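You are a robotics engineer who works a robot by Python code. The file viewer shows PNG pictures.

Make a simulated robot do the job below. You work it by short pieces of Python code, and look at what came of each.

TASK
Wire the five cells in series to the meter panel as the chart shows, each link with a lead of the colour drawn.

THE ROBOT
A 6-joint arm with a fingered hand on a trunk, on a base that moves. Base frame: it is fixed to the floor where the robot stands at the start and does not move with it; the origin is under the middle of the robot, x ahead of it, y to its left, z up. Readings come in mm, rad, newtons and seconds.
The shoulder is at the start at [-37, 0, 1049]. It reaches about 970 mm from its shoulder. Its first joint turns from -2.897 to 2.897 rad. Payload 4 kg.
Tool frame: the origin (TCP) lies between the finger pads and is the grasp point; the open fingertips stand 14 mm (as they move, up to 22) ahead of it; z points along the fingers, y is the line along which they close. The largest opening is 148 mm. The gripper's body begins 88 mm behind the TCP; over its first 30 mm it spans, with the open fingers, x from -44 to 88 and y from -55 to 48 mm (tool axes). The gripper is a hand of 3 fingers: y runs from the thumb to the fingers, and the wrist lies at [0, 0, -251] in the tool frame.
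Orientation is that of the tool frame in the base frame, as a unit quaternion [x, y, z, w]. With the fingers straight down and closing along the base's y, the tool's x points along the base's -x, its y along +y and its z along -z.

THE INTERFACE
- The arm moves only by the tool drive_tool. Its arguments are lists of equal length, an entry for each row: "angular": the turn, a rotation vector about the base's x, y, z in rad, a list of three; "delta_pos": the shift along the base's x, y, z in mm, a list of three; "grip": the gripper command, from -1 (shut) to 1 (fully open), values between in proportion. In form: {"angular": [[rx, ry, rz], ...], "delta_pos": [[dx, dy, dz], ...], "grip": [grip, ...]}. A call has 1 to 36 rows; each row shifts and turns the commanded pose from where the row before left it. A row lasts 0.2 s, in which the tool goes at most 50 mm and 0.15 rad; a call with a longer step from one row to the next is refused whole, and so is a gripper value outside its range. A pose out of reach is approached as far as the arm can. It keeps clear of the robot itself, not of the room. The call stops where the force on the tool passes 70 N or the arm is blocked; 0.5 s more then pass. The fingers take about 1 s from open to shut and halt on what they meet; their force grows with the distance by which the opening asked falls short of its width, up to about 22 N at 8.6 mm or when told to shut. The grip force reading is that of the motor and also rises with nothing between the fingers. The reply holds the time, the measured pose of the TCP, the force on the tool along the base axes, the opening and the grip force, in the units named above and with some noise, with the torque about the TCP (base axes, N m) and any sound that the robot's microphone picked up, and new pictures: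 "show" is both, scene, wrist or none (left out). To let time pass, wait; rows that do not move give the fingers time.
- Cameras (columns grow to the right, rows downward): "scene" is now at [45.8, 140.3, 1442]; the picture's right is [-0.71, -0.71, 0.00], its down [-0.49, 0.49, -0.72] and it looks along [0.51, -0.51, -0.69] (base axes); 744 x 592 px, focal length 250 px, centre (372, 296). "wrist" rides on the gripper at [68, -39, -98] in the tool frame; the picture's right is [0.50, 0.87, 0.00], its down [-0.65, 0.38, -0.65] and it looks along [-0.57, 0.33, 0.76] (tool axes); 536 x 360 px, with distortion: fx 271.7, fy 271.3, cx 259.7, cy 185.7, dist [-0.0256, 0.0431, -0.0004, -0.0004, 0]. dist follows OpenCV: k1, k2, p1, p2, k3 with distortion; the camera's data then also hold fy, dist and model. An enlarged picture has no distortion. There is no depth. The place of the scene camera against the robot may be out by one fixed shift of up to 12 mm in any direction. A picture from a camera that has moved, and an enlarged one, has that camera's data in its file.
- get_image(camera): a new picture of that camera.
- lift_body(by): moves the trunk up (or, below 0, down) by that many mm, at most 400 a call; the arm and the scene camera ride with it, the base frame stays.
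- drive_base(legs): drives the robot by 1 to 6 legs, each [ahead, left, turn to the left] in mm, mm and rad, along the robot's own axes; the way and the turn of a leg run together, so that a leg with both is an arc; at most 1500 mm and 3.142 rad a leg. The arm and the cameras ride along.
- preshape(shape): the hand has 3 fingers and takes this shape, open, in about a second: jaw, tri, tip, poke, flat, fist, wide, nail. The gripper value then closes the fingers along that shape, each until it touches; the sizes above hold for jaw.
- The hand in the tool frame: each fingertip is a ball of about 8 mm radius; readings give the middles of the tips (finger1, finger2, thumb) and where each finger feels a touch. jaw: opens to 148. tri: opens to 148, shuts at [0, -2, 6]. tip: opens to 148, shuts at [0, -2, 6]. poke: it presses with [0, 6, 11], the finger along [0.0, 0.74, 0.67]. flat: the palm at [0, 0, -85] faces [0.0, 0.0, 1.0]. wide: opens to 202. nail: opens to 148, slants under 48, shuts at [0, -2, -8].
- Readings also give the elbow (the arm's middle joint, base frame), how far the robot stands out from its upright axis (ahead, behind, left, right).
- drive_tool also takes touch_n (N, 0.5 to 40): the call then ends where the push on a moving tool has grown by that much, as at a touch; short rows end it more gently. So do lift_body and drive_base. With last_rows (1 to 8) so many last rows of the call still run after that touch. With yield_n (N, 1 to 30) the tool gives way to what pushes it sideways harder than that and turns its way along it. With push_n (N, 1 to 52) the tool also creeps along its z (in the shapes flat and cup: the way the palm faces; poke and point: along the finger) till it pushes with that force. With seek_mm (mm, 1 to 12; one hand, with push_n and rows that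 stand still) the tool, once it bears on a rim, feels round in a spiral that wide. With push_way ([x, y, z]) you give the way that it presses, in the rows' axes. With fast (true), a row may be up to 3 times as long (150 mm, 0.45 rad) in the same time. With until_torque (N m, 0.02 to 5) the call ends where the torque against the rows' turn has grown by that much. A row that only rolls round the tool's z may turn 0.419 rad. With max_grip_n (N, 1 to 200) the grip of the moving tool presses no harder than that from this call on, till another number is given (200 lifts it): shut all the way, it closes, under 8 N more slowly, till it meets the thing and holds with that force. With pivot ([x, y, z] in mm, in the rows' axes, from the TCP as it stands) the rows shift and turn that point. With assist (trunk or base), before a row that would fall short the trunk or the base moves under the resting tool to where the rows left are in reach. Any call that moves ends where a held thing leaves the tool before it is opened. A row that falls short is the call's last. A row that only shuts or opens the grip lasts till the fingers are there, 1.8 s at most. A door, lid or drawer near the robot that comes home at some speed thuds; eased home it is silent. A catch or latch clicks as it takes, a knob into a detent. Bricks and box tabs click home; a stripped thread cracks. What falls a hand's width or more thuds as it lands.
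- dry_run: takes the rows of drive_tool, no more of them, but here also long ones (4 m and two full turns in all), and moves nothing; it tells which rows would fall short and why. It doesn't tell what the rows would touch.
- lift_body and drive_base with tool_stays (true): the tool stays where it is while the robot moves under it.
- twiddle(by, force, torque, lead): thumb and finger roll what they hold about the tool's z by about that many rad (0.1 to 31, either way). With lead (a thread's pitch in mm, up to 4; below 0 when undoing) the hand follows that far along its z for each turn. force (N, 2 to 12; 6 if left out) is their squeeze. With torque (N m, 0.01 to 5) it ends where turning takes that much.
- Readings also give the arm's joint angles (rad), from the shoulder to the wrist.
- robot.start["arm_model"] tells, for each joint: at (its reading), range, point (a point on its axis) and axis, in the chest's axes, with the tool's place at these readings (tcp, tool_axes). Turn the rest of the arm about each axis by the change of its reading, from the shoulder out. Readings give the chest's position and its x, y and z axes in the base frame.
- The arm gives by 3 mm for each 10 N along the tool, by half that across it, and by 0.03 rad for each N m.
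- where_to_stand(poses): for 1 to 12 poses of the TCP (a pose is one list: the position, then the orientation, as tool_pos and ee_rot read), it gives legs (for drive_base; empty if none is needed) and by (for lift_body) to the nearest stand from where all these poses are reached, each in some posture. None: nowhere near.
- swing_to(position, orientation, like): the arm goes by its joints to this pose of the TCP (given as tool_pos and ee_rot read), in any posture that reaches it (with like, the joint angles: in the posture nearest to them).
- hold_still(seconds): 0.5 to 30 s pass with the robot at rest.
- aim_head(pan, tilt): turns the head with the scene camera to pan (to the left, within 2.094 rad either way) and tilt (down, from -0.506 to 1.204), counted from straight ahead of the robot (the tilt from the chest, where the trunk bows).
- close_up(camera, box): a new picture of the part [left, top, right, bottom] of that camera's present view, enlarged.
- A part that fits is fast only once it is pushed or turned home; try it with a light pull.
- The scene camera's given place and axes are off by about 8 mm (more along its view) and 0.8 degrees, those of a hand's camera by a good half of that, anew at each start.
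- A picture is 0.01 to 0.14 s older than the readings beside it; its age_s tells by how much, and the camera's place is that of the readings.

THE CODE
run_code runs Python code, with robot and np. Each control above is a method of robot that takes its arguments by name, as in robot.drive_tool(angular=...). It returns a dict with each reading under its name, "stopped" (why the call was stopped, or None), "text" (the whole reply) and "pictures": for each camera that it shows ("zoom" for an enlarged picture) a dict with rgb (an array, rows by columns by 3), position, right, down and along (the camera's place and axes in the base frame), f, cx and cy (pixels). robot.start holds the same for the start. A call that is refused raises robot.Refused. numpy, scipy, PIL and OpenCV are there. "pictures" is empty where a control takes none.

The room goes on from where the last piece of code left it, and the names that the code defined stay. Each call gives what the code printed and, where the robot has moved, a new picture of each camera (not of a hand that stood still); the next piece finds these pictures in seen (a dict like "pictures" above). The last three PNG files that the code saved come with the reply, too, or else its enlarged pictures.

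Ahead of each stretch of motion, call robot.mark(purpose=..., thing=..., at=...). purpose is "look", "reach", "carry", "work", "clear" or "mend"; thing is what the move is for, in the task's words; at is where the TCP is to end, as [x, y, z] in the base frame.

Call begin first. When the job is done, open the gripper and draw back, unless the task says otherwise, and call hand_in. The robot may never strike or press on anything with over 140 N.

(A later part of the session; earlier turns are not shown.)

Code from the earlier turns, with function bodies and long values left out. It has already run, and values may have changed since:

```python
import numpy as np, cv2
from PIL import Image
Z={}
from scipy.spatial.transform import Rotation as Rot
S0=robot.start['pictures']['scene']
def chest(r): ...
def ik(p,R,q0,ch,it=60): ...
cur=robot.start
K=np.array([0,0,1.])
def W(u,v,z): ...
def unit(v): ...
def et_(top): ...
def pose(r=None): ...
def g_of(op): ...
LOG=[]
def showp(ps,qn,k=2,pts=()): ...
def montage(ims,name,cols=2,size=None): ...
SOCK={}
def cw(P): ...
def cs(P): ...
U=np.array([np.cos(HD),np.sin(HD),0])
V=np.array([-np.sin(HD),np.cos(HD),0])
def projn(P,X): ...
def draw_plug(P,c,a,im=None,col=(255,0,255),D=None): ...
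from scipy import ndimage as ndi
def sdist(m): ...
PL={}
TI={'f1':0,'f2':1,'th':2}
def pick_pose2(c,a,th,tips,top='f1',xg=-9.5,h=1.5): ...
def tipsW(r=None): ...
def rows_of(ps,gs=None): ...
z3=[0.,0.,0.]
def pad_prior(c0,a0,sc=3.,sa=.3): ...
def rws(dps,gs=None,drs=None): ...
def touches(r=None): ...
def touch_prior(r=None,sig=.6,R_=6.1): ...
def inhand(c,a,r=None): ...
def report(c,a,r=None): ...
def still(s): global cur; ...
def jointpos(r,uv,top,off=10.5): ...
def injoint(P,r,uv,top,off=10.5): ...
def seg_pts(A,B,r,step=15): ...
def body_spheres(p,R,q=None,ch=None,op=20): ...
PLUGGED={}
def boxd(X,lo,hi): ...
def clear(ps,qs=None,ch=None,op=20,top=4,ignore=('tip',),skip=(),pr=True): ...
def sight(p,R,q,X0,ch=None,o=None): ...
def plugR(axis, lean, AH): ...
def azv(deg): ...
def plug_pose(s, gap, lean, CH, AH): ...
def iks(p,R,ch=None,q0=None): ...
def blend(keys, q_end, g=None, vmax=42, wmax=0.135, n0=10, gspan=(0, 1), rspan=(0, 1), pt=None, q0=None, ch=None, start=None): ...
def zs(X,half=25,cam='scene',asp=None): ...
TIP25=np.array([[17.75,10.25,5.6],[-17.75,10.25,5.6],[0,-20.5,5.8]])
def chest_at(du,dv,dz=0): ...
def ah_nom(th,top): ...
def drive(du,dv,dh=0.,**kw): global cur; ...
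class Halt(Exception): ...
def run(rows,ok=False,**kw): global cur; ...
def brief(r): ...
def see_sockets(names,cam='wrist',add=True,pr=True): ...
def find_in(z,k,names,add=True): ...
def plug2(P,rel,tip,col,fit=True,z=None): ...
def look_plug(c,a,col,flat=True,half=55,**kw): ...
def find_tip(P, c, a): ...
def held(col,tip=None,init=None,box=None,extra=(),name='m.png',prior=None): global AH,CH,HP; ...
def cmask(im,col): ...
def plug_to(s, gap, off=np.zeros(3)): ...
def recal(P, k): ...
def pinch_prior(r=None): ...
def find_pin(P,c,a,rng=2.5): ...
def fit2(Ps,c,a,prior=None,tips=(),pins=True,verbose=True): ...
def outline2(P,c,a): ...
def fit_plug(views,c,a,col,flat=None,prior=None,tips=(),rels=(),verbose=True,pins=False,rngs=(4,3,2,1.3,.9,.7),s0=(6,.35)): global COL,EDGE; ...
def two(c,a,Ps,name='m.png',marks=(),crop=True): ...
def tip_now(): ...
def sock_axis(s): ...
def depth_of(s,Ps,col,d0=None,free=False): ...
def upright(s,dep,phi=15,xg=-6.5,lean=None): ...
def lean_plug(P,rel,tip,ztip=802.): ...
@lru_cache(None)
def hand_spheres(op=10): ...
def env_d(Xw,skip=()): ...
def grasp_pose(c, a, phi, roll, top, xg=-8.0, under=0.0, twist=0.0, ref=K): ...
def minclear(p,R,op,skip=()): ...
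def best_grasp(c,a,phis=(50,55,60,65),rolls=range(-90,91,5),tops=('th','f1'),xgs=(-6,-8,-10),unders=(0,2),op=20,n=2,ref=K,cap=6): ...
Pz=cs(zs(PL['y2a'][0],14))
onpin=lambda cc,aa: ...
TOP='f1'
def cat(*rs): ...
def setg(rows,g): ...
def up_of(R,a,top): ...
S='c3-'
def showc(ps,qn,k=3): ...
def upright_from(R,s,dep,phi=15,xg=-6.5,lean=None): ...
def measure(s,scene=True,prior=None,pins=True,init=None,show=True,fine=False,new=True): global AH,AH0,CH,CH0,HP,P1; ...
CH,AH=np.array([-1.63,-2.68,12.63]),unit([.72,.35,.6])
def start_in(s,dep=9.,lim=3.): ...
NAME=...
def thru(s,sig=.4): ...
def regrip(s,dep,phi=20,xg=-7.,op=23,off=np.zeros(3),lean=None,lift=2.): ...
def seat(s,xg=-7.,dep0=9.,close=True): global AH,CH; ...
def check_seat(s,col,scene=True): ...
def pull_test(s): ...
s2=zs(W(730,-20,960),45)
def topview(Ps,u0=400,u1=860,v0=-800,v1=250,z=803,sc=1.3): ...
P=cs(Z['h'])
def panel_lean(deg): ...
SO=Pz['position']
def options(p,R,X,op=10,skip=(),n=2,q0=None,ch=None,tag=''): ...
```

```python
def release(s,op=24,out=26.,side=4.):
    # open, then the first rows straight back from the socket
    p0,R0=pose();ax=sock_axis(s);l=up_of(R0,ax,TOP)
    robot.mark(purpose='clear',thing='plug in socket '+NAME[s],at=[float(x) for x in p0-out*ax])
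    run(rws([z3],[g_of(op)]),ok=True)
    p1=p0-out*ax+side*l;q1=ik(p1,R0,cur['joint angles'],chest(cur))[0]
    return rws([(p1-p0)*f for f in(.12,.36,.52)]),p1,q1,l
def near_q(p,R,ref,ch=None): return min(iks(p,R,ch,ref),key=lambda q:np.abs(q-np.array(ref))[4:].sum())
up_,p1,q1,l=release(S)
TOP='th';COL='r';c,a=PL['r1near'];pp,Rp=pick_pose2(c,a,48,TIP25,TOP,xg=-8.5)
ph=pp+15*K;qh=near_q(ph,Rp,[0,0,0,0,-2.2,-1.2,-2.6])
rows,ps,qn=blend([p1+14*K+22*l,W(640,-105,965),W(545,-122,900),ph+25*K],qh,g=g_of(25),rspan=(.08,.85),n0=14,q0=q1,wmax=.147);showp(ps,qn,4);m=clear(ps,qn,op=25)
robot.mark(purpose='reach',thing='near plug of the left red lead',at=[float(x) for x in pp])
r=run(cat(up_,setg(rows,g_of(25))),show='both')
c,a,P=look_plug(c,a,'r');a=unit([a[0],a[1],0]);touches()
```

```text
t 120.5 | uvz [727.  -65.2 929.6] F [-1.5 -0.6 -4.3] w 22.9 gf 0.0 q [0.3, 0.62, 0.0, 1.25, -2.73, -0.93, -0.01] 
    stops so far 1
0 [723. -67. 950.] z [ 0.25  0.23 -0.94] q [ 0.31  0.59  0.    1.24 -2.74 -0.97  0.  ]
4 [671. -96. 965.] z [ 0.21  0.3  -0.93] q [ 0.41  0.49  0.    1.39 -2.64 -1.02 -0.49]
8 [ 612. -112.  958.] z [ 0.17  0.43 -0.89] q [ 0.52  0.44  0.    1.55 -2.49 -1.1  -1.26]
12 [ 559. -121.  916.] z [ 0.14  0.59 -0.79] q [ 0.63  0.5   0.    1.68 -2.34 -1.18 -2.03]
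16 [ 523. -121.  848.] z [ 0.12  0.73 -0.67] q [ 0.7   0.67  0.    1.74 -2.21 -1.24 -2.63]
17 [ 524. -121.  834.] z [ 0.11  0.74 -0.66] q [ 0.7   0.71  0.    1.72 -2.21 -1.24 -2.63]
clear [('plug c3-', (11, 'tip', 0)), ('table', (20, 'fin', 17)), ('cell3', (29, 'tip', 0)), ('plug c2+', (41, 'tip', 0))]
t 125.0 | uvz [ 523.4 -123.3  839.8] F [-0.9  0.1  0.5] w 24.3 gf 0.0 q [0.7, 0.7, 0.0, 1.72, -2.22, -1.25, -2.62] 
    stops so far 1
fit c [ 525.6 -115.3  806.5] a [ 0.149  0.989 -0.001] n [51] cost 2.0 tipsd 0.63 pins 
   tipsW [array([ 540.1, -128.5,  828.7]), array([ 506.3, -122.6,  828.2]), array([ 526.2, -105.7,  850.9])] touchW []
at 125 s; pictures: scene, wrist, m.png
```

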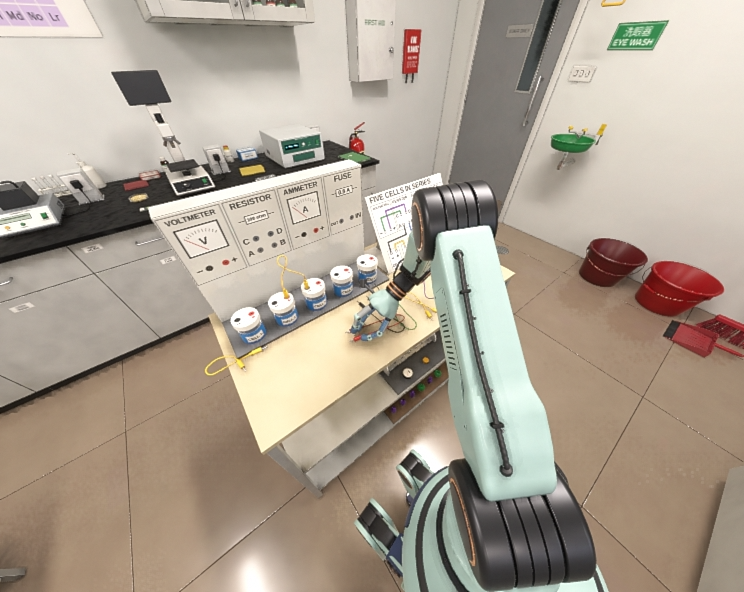

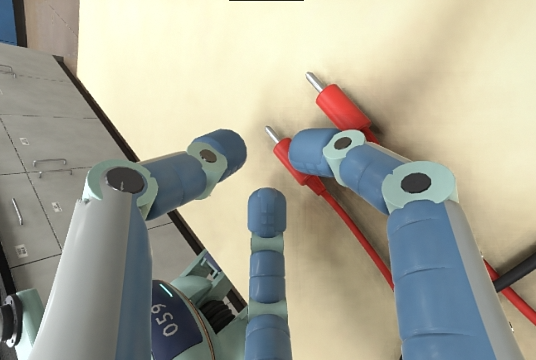

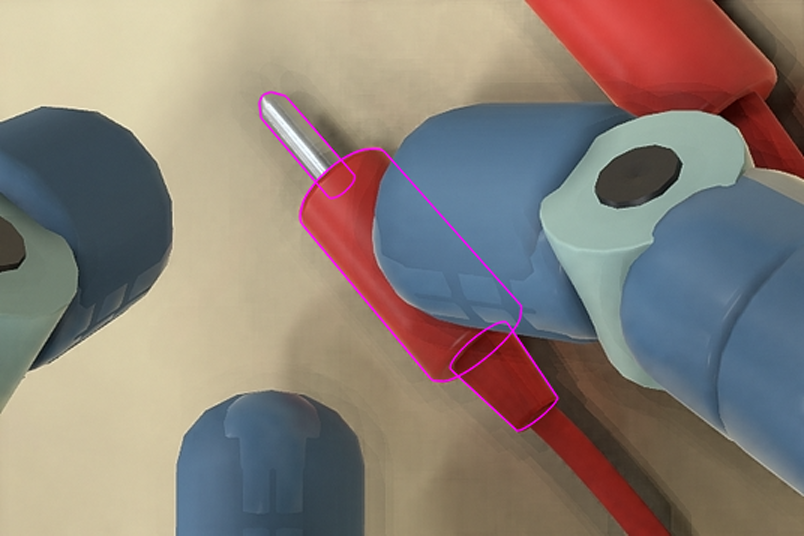

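```python
Pa=cs(zs(SOCK['c3-']+17*K,15));ca,aa,da=depth_of('c3-',[Pa],'y');ima=draw_plug(Pa,ca,aa)
Pb=cs(zs(SOCK['c2+']+17*K,15));cb,ab,db=depth_of('c2+',[Pb],'y');imb=draw_plug(Pb,cb,ab)
montage([imb[100:500,170:570],ima[100:500,170:570]],'m.png');COL='r'
```

```text
fit c [728.9 -63.2 912.9] a [-0.018 -0.004 -1.   ] n [71] cost 10.6 tipsd 0.40 pins 
depth 15.9 (scan 15.8) tilt 1.1
fit c [728.5   6.4 912.8] a [ 0.01   0.001 -1.   ] n [72] cost 9.3 tipsd 0.41 pins 
depth 16.0 (scan 15.8) tilt 0.6
at 125 s; pictures: m.png
```

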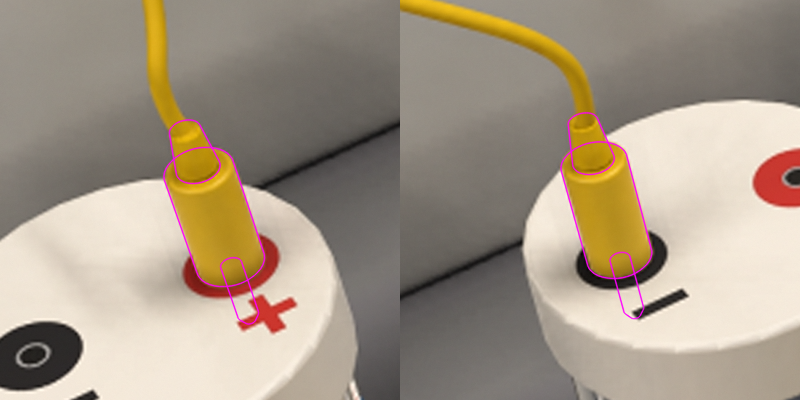

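```python
def pinch_flat(c,a,th=48,xg=-8.5,force=7.,what=None):
    global CH,AH
    pp,Rp=pick_pose2(c,a,th,TIP25,TOP,xg=xg);p0,R0=pose();h0=(p0-pp)[2]
    hs=[h for h in(14,9,5,1.5,-1.2,-3,-4,-4) if h<h0-2]
    run(rows_of([(p0,R0)]+[(pp+h*K,Rp) for h in hs]));touches()
    Fz=cur['force'][2];dz=float(np.clip(2.2+(6.5-Fz)*.35,1,4.5))
    run(rws([-.55*dz*K,-.45*dz*K,-.2*K],[g_of(18),g_of(13),-1]),max_grip_n=force);touches()
    CH,AH=inhand(c+.7*K,a)
pinch_flat(c,a)
c,a=measure(None,prior=pinch_prior())
```

```text
t 127.1 | uvz [ 525.4 -122.3  818.3] F [-0.1 -1.2 10.2] w 23.7 gf 0.1 q [0.69, 0.74, 0.0, 1.71, -2.2, -1.22, -2.66] 
    stops so far 1
   tipsW [array([ 540.9, -126.8,  809.2]), array([ 508. , -120.5,  809.5]), array([ 528.1, -104.6,  829.3])] touchW [array([ 543.9, -128. ,  801. ]), array([ 506.2, -121.4,  800.4]), None]
t 137.9 | uvz [ 525.5 -120.2  814.4] F [ 0.2 -1.1  1.6] w 19.7 gf 6.9 q [0.69, 0.74, 0.0, 1.72, -2.2, -1.21, -2.66] 
    stops so far 1
   tipsW [array([ 537.5, -122. ,  808.8]), array([ 513.2, -118.6,  809.1]), array([ 525.7, -111.5,  820.8])] touchW [array([ 533.1, -121. ,  806.8]), array([ 518.6, -118.9,  806.8]), None]
fit c [ 526.4 -112.6  806.8] a [ 0.162  0.987 -0.003] n [32, 36] cost 11.6 tipsd 0.14 pins [(-0.0, 1.7), (-0.0, 1.8)]
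in hand c [-0.23  0.57 10.84] a [ 0.01 -0.66  0.75] phi 41.6 az -89
    touch x -7.2 r 7.9 ang -89
    touch x -7.4 r 6.7 ang 90
crop at 202 115
at 139 s; pictures: scene, wrist, m.png
```

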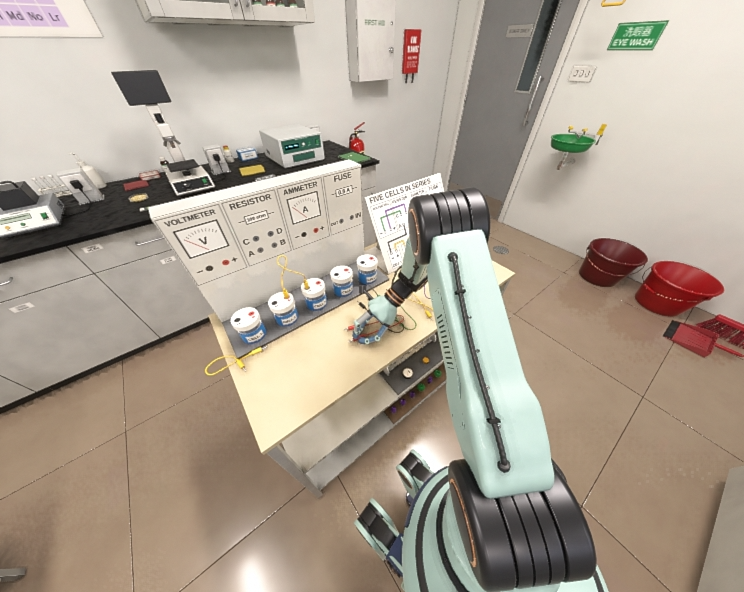

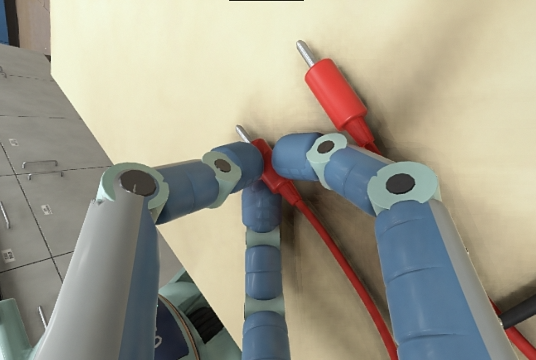

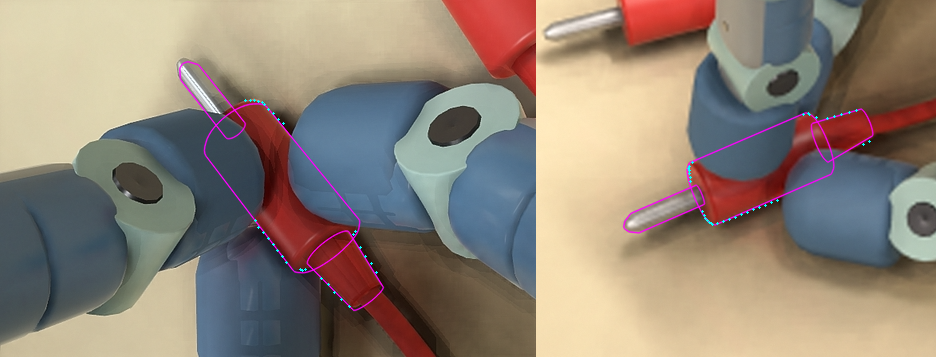

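```python
S='M+';LEAN=panel_lean(-68)
ph,Rh=plug_pose(S,8,LEAN,CH,AH);qh=near_q(ph,Rh,[0,0,0,0,-1.5,-1.2,-.7]);print(qh)
def held_q(X,R,ref): return near_q(X-R@CH,R,ref)
qt=held_q(W(590,-255,1165),Rh,qh);print(qt)
rows,ps,qn=blend([W(527,-122,850),W(540,-190,940),W(570,-250,1040)],qt,pt=CH,rspan=(.08,.6),n0=14,vmax=26,wmax=.11);showc(ps,qn);m=clear(ps[1:],qn[1:],op=10)
print(robot.dry_run(**rows)['text'][:200])
```

```text
[ 0.7  0.8  0.   1.2 -1.5 -1.2 -0.8]
[ 1.   0.4  0.   1.6 -1.7 -1.5 -0.8]
0 [ 526. -113.  807.] [ 0.16  0.99 -0.  ] [ 0.69  0.74  0.    1.72 -2.2  -1.21 -2.66]
3 [ 526. -123.  848.] [ 0.26  0.97 -0.  ] [ 0.73  0.65  0.    1.77 -2.17 -1.23 -2.58]
6 [ 529. -134.  872.] [0.49 0.87 0.05] [ 0.78  0.62  0.    1.79 -2.1  -1.27 -2.33]
9 [ 532. -152.  895.] [0.7  0.71 0.06] [ 0.83  0.6   0.    1.81 -2.03 -1.32 -2.07]
12 [ 536. -172.  918.] [0.85 0.52 0.04] [ 0.89  0.59  0.    1.82 -1.95 -1.37 -1.82]
15 [ 541. -192.  942.] [ 0.94  0.33 -0.01] [ 0.94  0.58  0.    1.83 -1.88 -1.42 -1.55]
18 [ 548. -212.  968.] [ 0.98  0.16 -0.09] [ 0.98  0.58  0.    1.83 -1.79 -1.47 -1.26]
21 [ 557. -232.  996.] [ 0.98  0.03 -0.19] [ 1.01  0.58  0.    1.81 -1.71 -1.52 -0.96]
24 [ 574. -252. 1061.] [ 0.99 -0.01 -0.16] [ 1.03  0.51  0.    1.74 -1.67 -1.55 -0.82]
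27 [ 587. -255. 1135.] [ 1.   -0.01 -0.05] [ 1.04  0.4   0.    1.66 -1.67 -1.55 -0.82]
29 [ 590. -255. 1165.] [ 1.  0. -0.] [ 1.05  0.37  0.    1.62 -1.67 -1.55 -0.82]
pin clearance [(15, 'table'), (131, 'cell4'), (145, 'cell3')]
clear [('table', (10, 'fin', 0)), ('cell4', (85, 'cam', 0)), ('tray', (109, 'fin', 0)), ('cell3', (115, 'cam', 0))]
every row is in reach
fingertips at the last pose, as now bent (base frame): [[544.0, -334.0, 1154.0], [544.0, -326.0, 1176.0], [551.0, -342.0, 1170.0]]
at 139 s; pictures: scene, wrist
```

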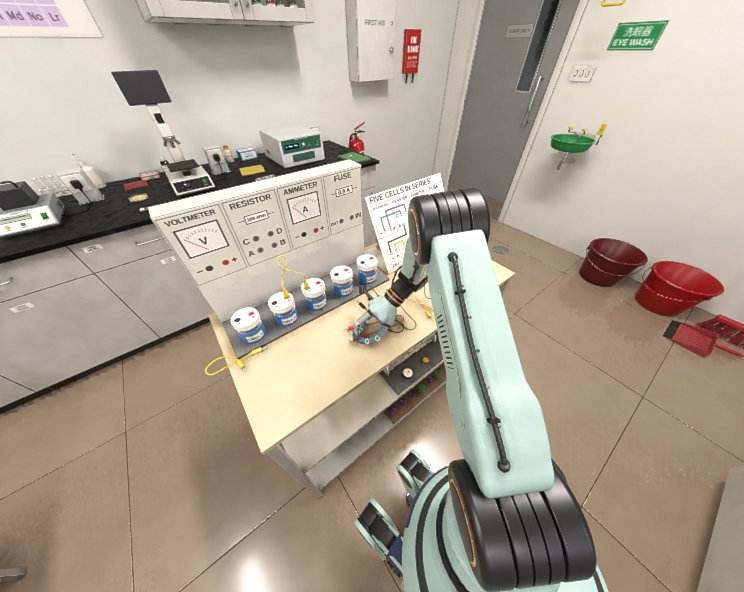

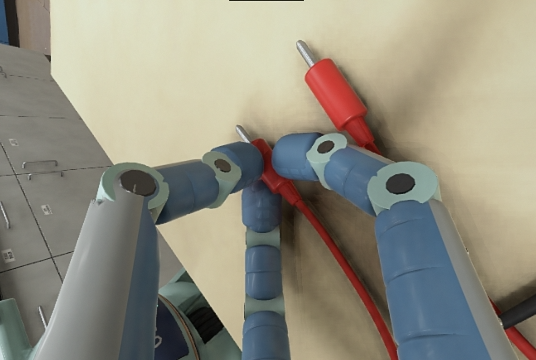

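```python
qm=held_q(W(580,-255,1060),Rh,qh)
rows,ps,qn=blend([W(527,-122,850),W(540,-190,940)],qm,pt=CH,rspan=(.1,.9),n0=14,vmax=26,wmax=.12)
robot.mark(purpose='carry',thing='near plug of the left red lead, out of the tangle to ammeter plus',at=[float(x) for x in ph+24*U])
r=run(rows,show='both');touches()
s2=zs(W(560,-230,900),65)
```

```text
t 139.3 | uvz [ 524.5 -120.1  815.8] F [ 0.4 -0.3  0. ] w 19.4 gf 7.2 q [0.69, 0.74, 0.0, 1.72, -2.2, -1.22, -2.66] STOP: stopped in row 2: the held thing left the tool; the commanded pose is now the measured one
    stops so far 1
Traceback (most recent call last):
  File "code92", line 5, in <module>
    r=run(rows,show='both');touches()
  File "code41", line 11, in run
    if r['stopped'] and not ok: raise Halt(r['stopped'])
                                ^^^^^^^^^^^^^^^^^^^^^^^^
Halt: stopped in row 2: the held thing left the tool; the commanded pose is now the measured one
at 139 s; pictures: scene, wrist
```

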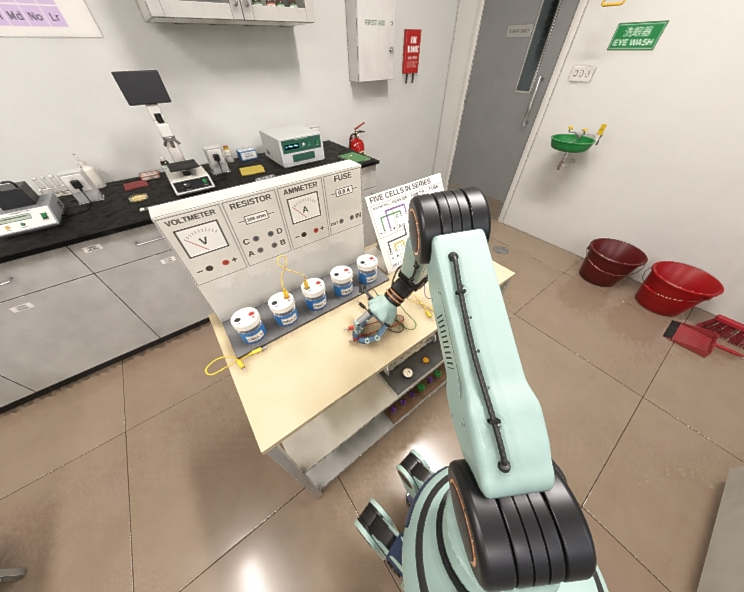

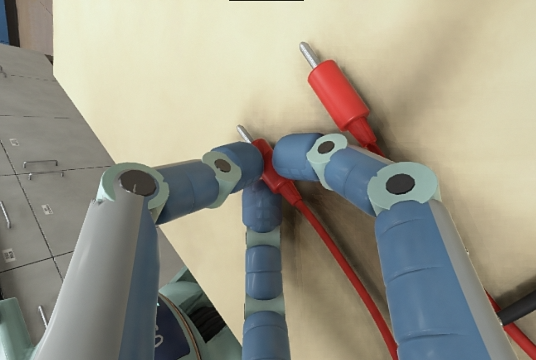

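```python
def holding(r=None):
    t=(r or cur).get('touch',[None]*3);return sum(x is not None for x in t)>=2
def follow(ps,**kw):
    i0=0
    for k in range(5):
        seq=[pose()]+list(ps[i0+1:])
        while len(seq)>1 and (np.linalg.norm(seq[1][0]-seq[0][0])>48 or Rot.from_matrix(seq[1][1]@seq[0][1].T).magnitude()>.149):
            seq.insert(1,((seq[0][0]+seq[1][0])/2,Rot.from_rotvec(Rot.from_matrix(seq[1][1]@seq[0][1].T).as_rotvec()/2).as_matrix()@seq[0][1]))
        r=run(rows_of(seq),ok=True,**kw)
        if not r['stopped']: return r
        if not('left the tool' in r['stopped'] and holding()): raise Halt(r['stopped'])
        p,R=pose();i0=min(len(ps)-2,int(np.argmin([np.linalg.norm(x-p)/25+Rot.from_matrix(Q@R.T).magnitude()/.12 for x,Q in ps])))
    raise Halt('too many stops')
touches()
r=follow(ps,show='both');touches()
s2=zs(W(560,-230,900),65)
```

```text
tipsW [array([ 536.6, -121.7,  810.1]), array([ 512.3, -117.6,  810.3]), array([ 524.8, -111.3,  822.2])] touchW [array([ 530.6, -120.3,  808.9]), array([ 519.2, -119.9,  809.2]), None]
t 145.8 | uvz [ 571.3 -262.  1062.4] F [0.2 0.4 0.4] w 19.4 gf 7.1 q [1.03, 0.5, 0.0, 1.75, -1.65, -1.52, -1.08] 
    stops so far 1
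   tipsW [array([ 571.6, -261.4, 1049. ]), array([ 570.4, -251. , 1071.2]), array([ 580. , -267.5, 1065.9])] touchW [array([ 571.1, -257.4, 1054.4]), array([ 572. , -253.1, 1065.5]), None]
at 146 s; pictures: scene, wrist, 323_zoom.png
```

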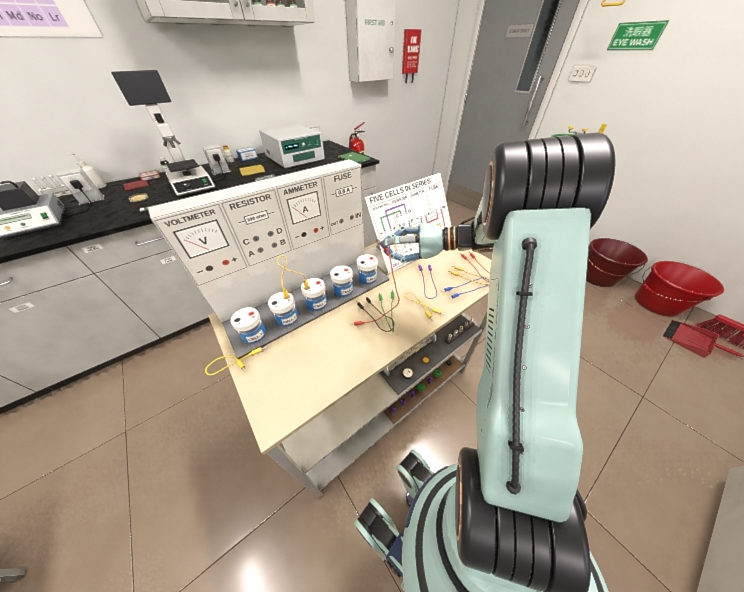

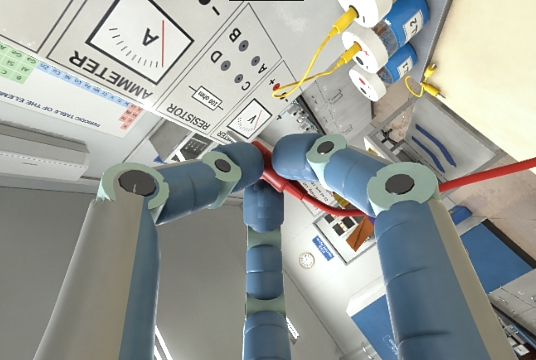

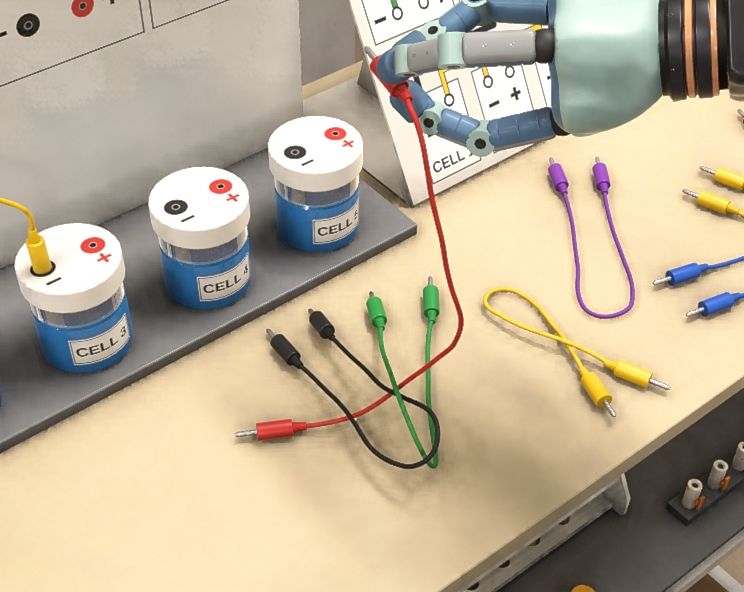

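```python
def pinch_prior(r=None,sa=.06):
    r=r or cur;p,R=pose(r);i=TI[TOP];tc=r.get('touch',[None]*3)
    tw=tipsW(r);j,k=(i+1)%3,(i+2)%3
    if tc[j] is None or tc[k] is None: return touch_prior(r)
    m=p+R@(np.array(tc[j])+np.array(tc[k]))/2;s=unit(tw[j]-tw[k]);e=R@et_(TOP)
    def f(cc,aa):
        dd=cc+((m-cc)@aa)*aa-m;up=unit(np.cross(s,aa));up*=np.sign(up@(e-R[:,2]))
        return np.array([dd@s/.7,(dd@up+1.3)/1.5,aa@s/sa])
    return f
def search_held(Ps,sa=.2):
    # coarse search over pivot angles about the pinch, scored on the colour mask
    p,R=pose();i=TI[TOP];j,k=(i+1)%3,(i+2)%3;tp=np.array(cur['fingertips']);m=(tp[j]+tp[k])/2+np.array([0,0,1.5])-1.*et_(TOP);e=et_(TOP);s=np.cross([0,0,1.],e);best=[]
    Ms=[cmask(P['rgb'],COL).astype(float) for P in Ps]
    for phi in range(0,90,6):
        for yaw in range(-36,37,6):
            ah=(np.cos(np.radians(phi))*np.array([0,0,1.])+np.sin(np.radians(phi))*e)*np.cos(np.radians(yaw))+np.sin(np.radians(yaw))*s
            for xg in(-11,-8,-5,-2):
                cc=p+R@(m-xg*ah);aa=R@ah;sc=0
                for P,M_ in zip(Ps,Ms):
                    X,Tn,kind,C=outline2(P,cc,aa);q=projn(P,X);n=q-projn(P,C);n/=np.linalg.norm(n,axis=1)[:,None];kk=P['f']/((cc-P['position'])@P['along'])
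                    f=lambda z:ndi.map_coordinates(M_,z.T[::-1],order=1);fo=f(q+n*kk*1.8);sc+=np.sum(f(q-n*kk*1.8)*(1-fo)-.5*fo)
                best.append((sc,phi,yaw,xg,cc,aa))
    b=max(best,key=lambda x:x[0]);print('search',b[:4]);return b[4],b[5]
p,R=pose();HP=cw(zs(p+R@(CH+5*AH),58,'wrist'));P1=cs(zs(p+R@(CH+5*AH),20))
c,a=search_held([HP,P1]);c,a=fit_plug([HP,P1],c,a,'r',prior=pinch_prior(sa=.3),pins=True);report(c,a);two(c,a,[HP,P1]);CH,AH=inhand(c,a)
```

```text
search (np.float64(0.0), 0, -36, -11)
fit c [ 578.6 -246.9 1060.2] a [0.724 0.686 0.067] n [0, 0] cost 1.1 tipsd 11.78 pins [None, (0.7, 0.6)]
in hand c [-3.76  6.1  15.31] a [-0.32 -0.03  0.95] phi 18.6 az -174
    touch x -13.0 r 5.6 ang -165
    touch x -8.6 r 5.8 ang -11
crop at 139 152
at 148 s; pictures: m.png
```

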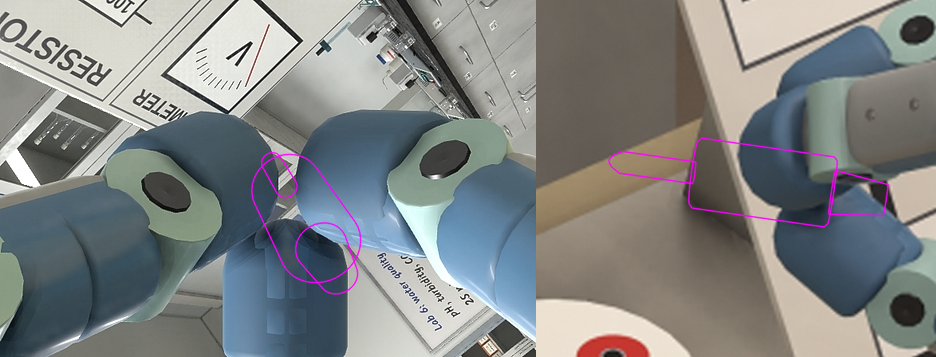

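```python
r=robot.get_image(camera='scene');cur['pictures']['scene']=r['pictures']['scene'];print(r['text'])
s2=zs(W(560,-250,830),60)
montage([r['pictures']['scene']['rgb'],s2['rgb']],'m.png')
```

```text
taken
at 148 s; pictures: m.png
```

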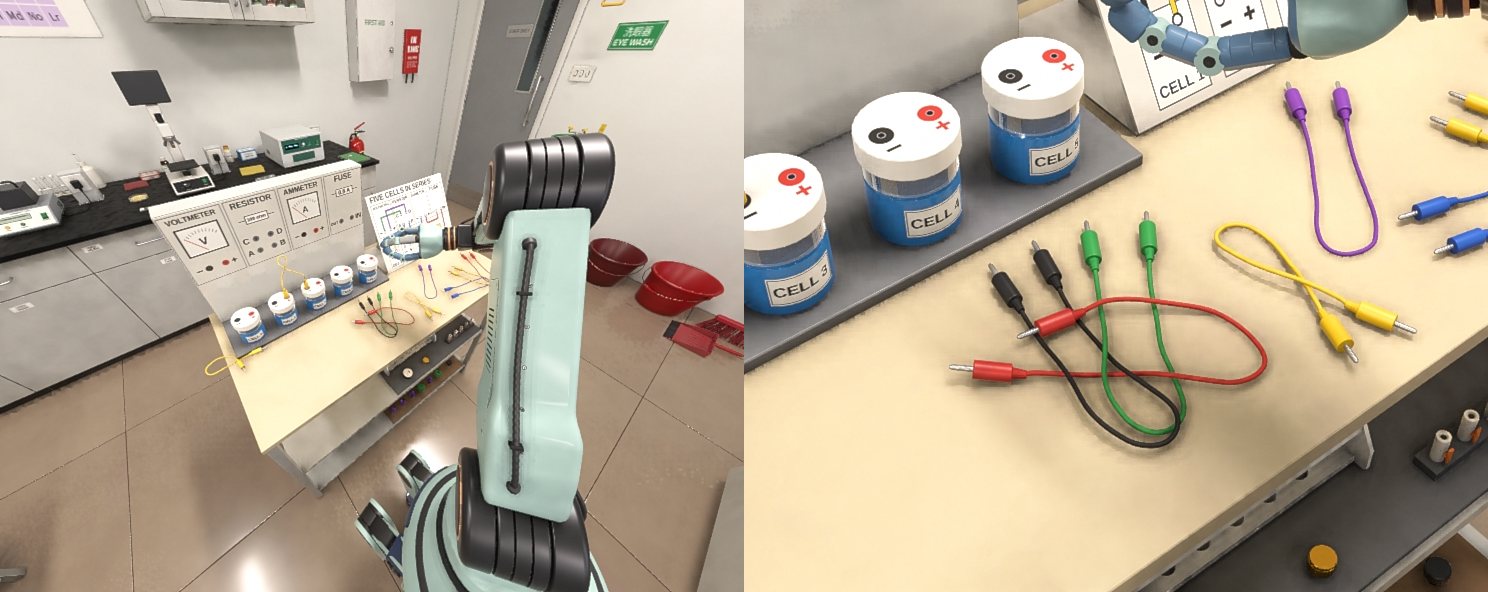

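```python
def upsample(P,box,k=4):
    x0,y0,x1,y1=box;d=dict(P);d['rgb']=cv2.resize(P['rgb'][y0:y1,x0:x1],None,fx=k,fy=k,interpolation=cv2.INTER_CUBIC);d['f']=P['f']*k;d['cx']=(P['cx']+.5-x0)*k;d['cy']=(P['cy']+.5-y0)*k;d['dist']=None;d.pop('fy',None);return d
rl=LOG[-1];print(rl['time'],rl['fingertips'],rl['touch'])
PU=upsample(cw(rl['pictures']['wrist']),(200,110,350,225))
c,a=search_held([PU]);c,a=fit_plug([PU],c,a,'r',prior=pinch_prior(sa=.3));report(c,a)
p,R=pose();im=draw_plug(PU,p+R@np.array([-.23,.57,10.84]),R@unit([.01,-.66,.75]),None,(0,255,255))
montage([draw_plug(PU,c,a,im),PU['rgb']],'m.png')
```

```text
145.8 [[12.1, 4.2, 3.9], [-12.4, 5.5, 4.0], [-1.0, -10.6, 2.2]] [[5.6, 5.7, 4.7], [-6.3, 4.7, 5.3], None]
search (np.float64(19.24075216087187), 18, -12, -11)
fit c [ 580.9 -252.6 1059.4] a [ 0.978 -0.046  0.202] n [22] cost 5.5 tipsd 2.47 pins 
in hand c [-0.77  0.93 13.75] a [-0.16 -0.74  0.65] phi 49.5 az -102
    touch x -10.4 r 6.1 ang -60
    touch x -7.4 r 7.8 ang 52
at 148 s; pictures: m.png
```

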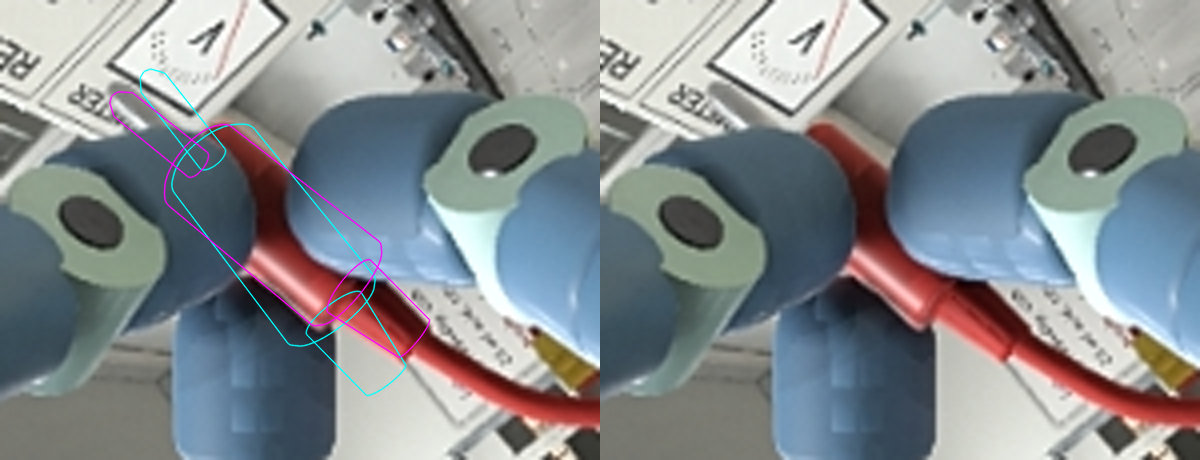

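```python
s3=zs(W(530,-255,805),27)
Image.fromarray(cv2.resize(s3['rgb'],None,fx=1.5,fy=1.5,interpolation=cv2.INTER_CUBIC)).save('m.png')
Image.fromarray(topview([cs(s2),cs(s3)],u0=420,u1=700,v0=-420,v1=-100,sc=2.6)).save('m2.png')
```

```text
at 148 s; pictures: m.png, m2.png
```

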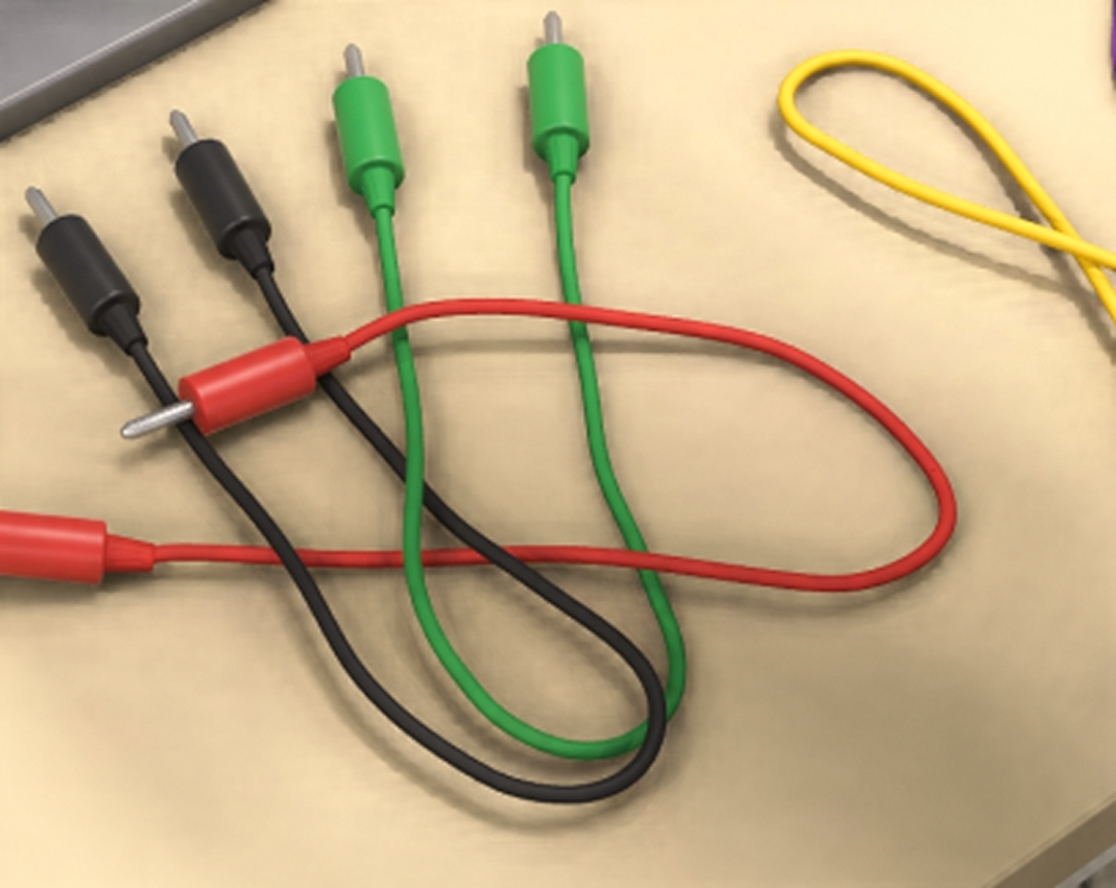

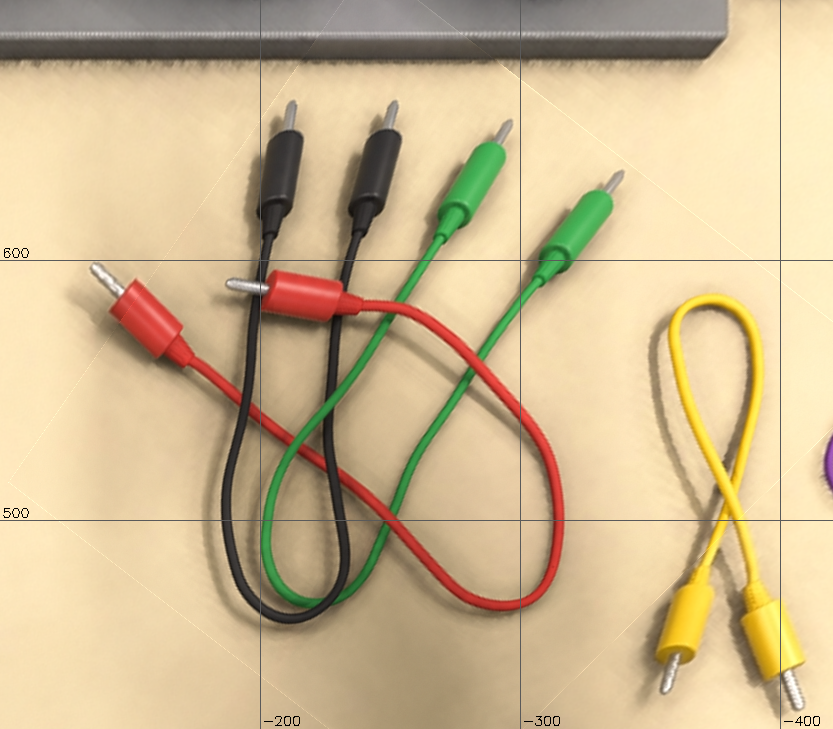

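```python
import inspect
r=robot.get_image(camera='scene');Ps0=r['pictures']['scene'];Image.fromarray(cv2.resize(Ps0['rgb'],None,fx=1.6,fy=1.6,interpolation=cv2.INTER_CUBIC)).save('s1.png')
r=robot.get_image(camera='wrist');Pw0=r['pictures']['wrist'];Image.fromarray(cv2.resize(Pw0['rgb'],None,fx=2,fy=2,interpolation=cv2.INTER_CUBIC)).save('s2.png')
z=zs(W(560,-240,805),62);Image.fromarray(cv2.resize(z['rgb'],None,fx=1.5,fy=1.5,interpolation=cv2.INTER_CUBIC)).save('s3.png');print(z['rgb'].shape)
print(cur['text'])
```

```text
(592, 744, 3)
time: 145.8
tool_pos: [532.6, -333.7, 1062.4]
ee_rot: [-0.335, 0.716, 0.077, 0.608]
force: [0.3, 0.4, 0.4]
torque: [0.0, -0.02, 0.01]
grip_width: 19.4
gripper_force: 7.1
shape: jaw
fingertips: [[12.1, 4.2, 3.9], [-12.4, 5.5, 4.0], [-1.0, -10.6, 2.2]]
touch: [[5.6, 5.7, 4.7], [-6.3, 4.7, 5.3], -]
joint angles: [1.03, 0.496, 0.0, 1.751, -1.653, -1.515, -1.08]
elbow: [212.4, -210.2, 1335.2]
joints allow a turn about the tool's z of: [4.014, -1.92]
trunk travel left (down, up): [-200.0, 117.0]
robot x, y, heading: [88.4, -31.4, -0.002]
stands out: [465.0, 309.0, 359.0, 499.0]
chest position: [20.7, -29.5, 1053.7]
chest axes: [[0.9839, -0.0016, -0.179], [0.0016, 1.0, 0.0001], [0.1789, -0.0004, 0.9839]]
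head pan, tilt: [-0.785, 0.764]
stops so far: 1
at 148 s; pictures: s1.png, s2.png, s3.png
```

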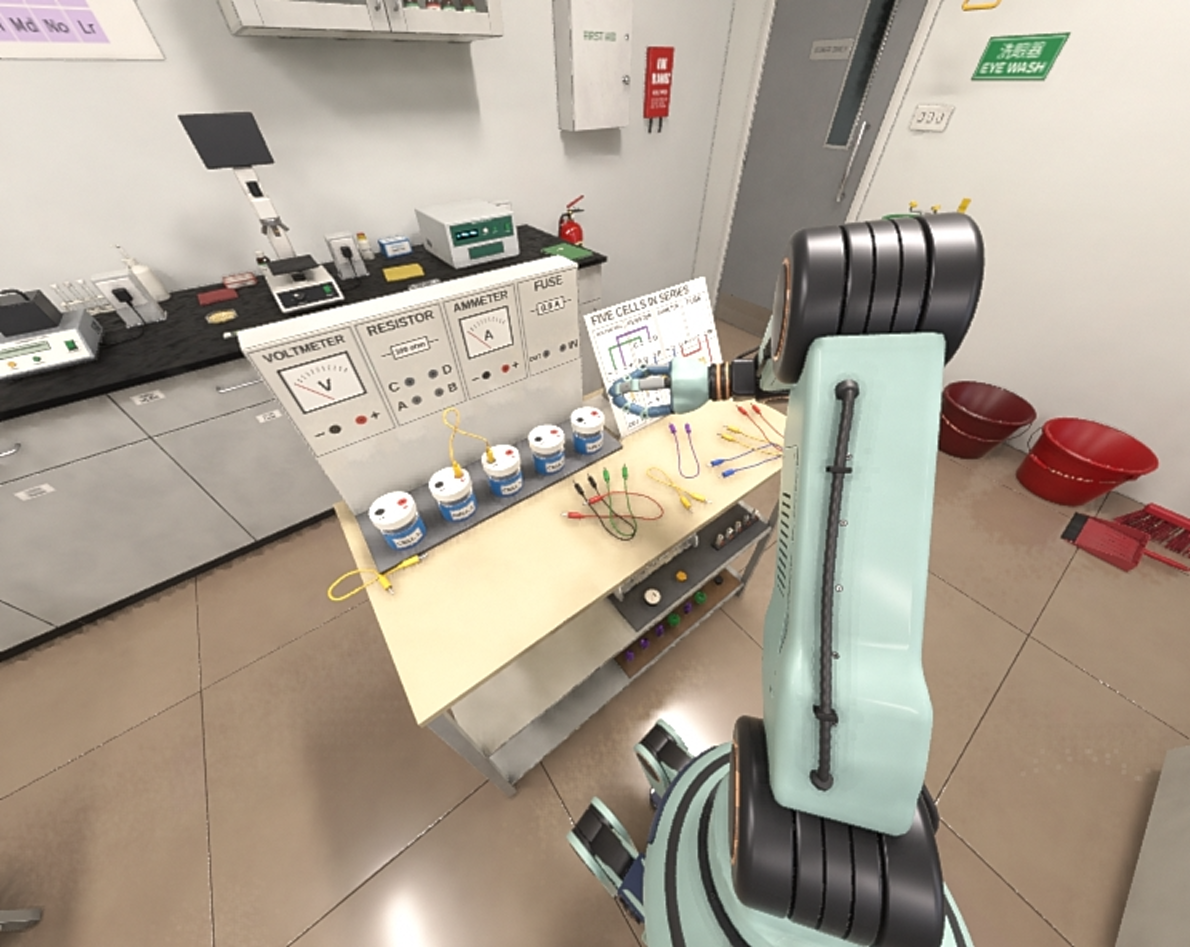

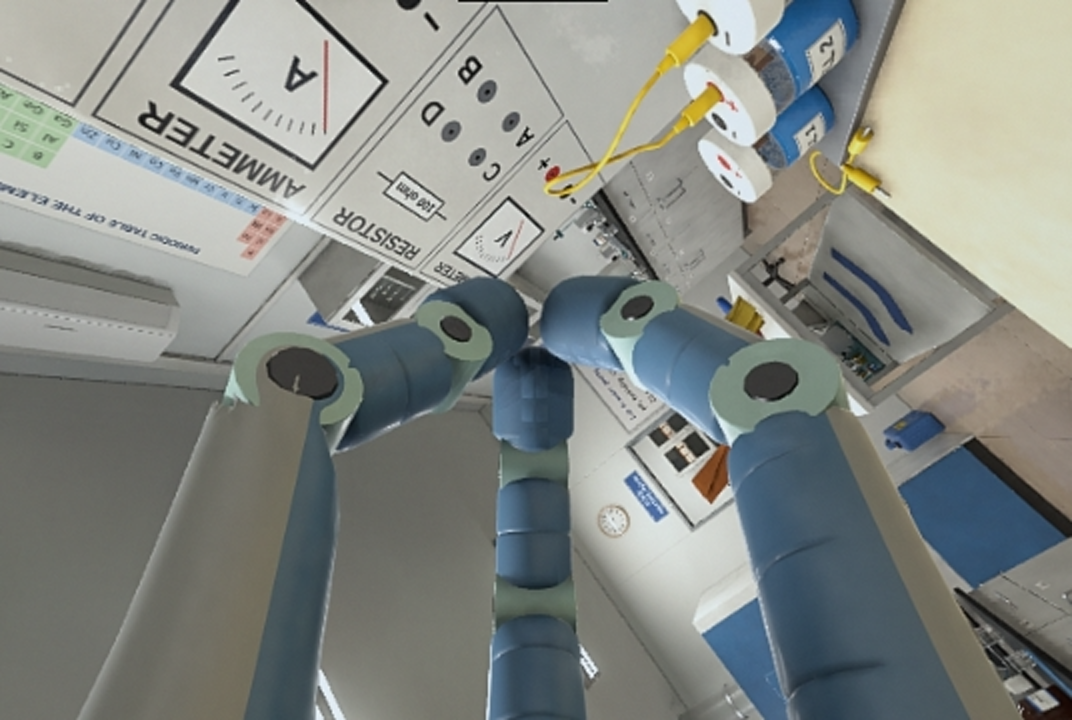

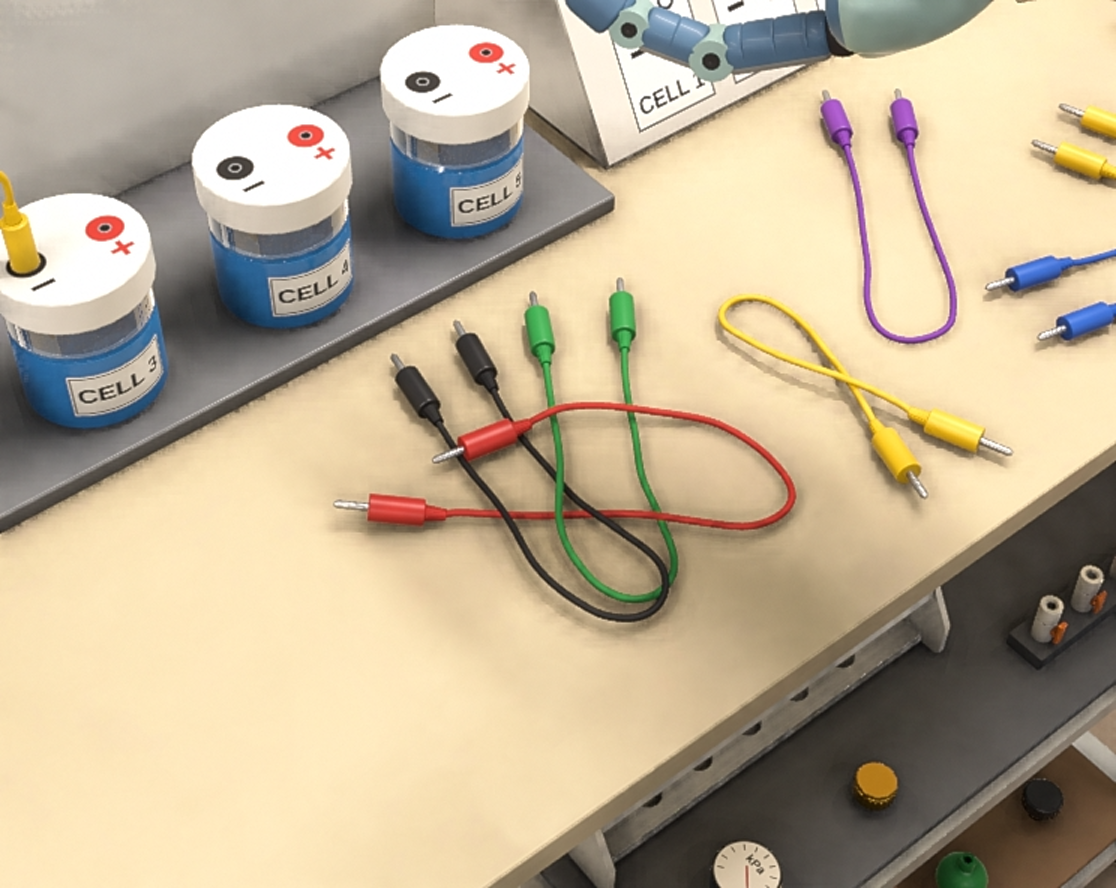

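```python
z=zs(W(545,-235,805),36);ZT=cs(z);Image.fromarray(cv2.resize(z['rgb'],None,fx=1.6,fy=1.6,interpolation=cv2.INTER_CUBIC)).save('s3.png')
z=zs(W(510,-225,805),20);Image.fromarray(cv2.resize(z['rgb'],None,fx=1.6,fy=1.6,interpolation=cv2.INTER_CUBIC)).save('s2.png')
Image.fromarray(topview([ZT],400,700,-420,-80,803,3.)).save('s1.png')
```

```text
at 148 s; pictures: s3.png, s2.png, s1.png
```

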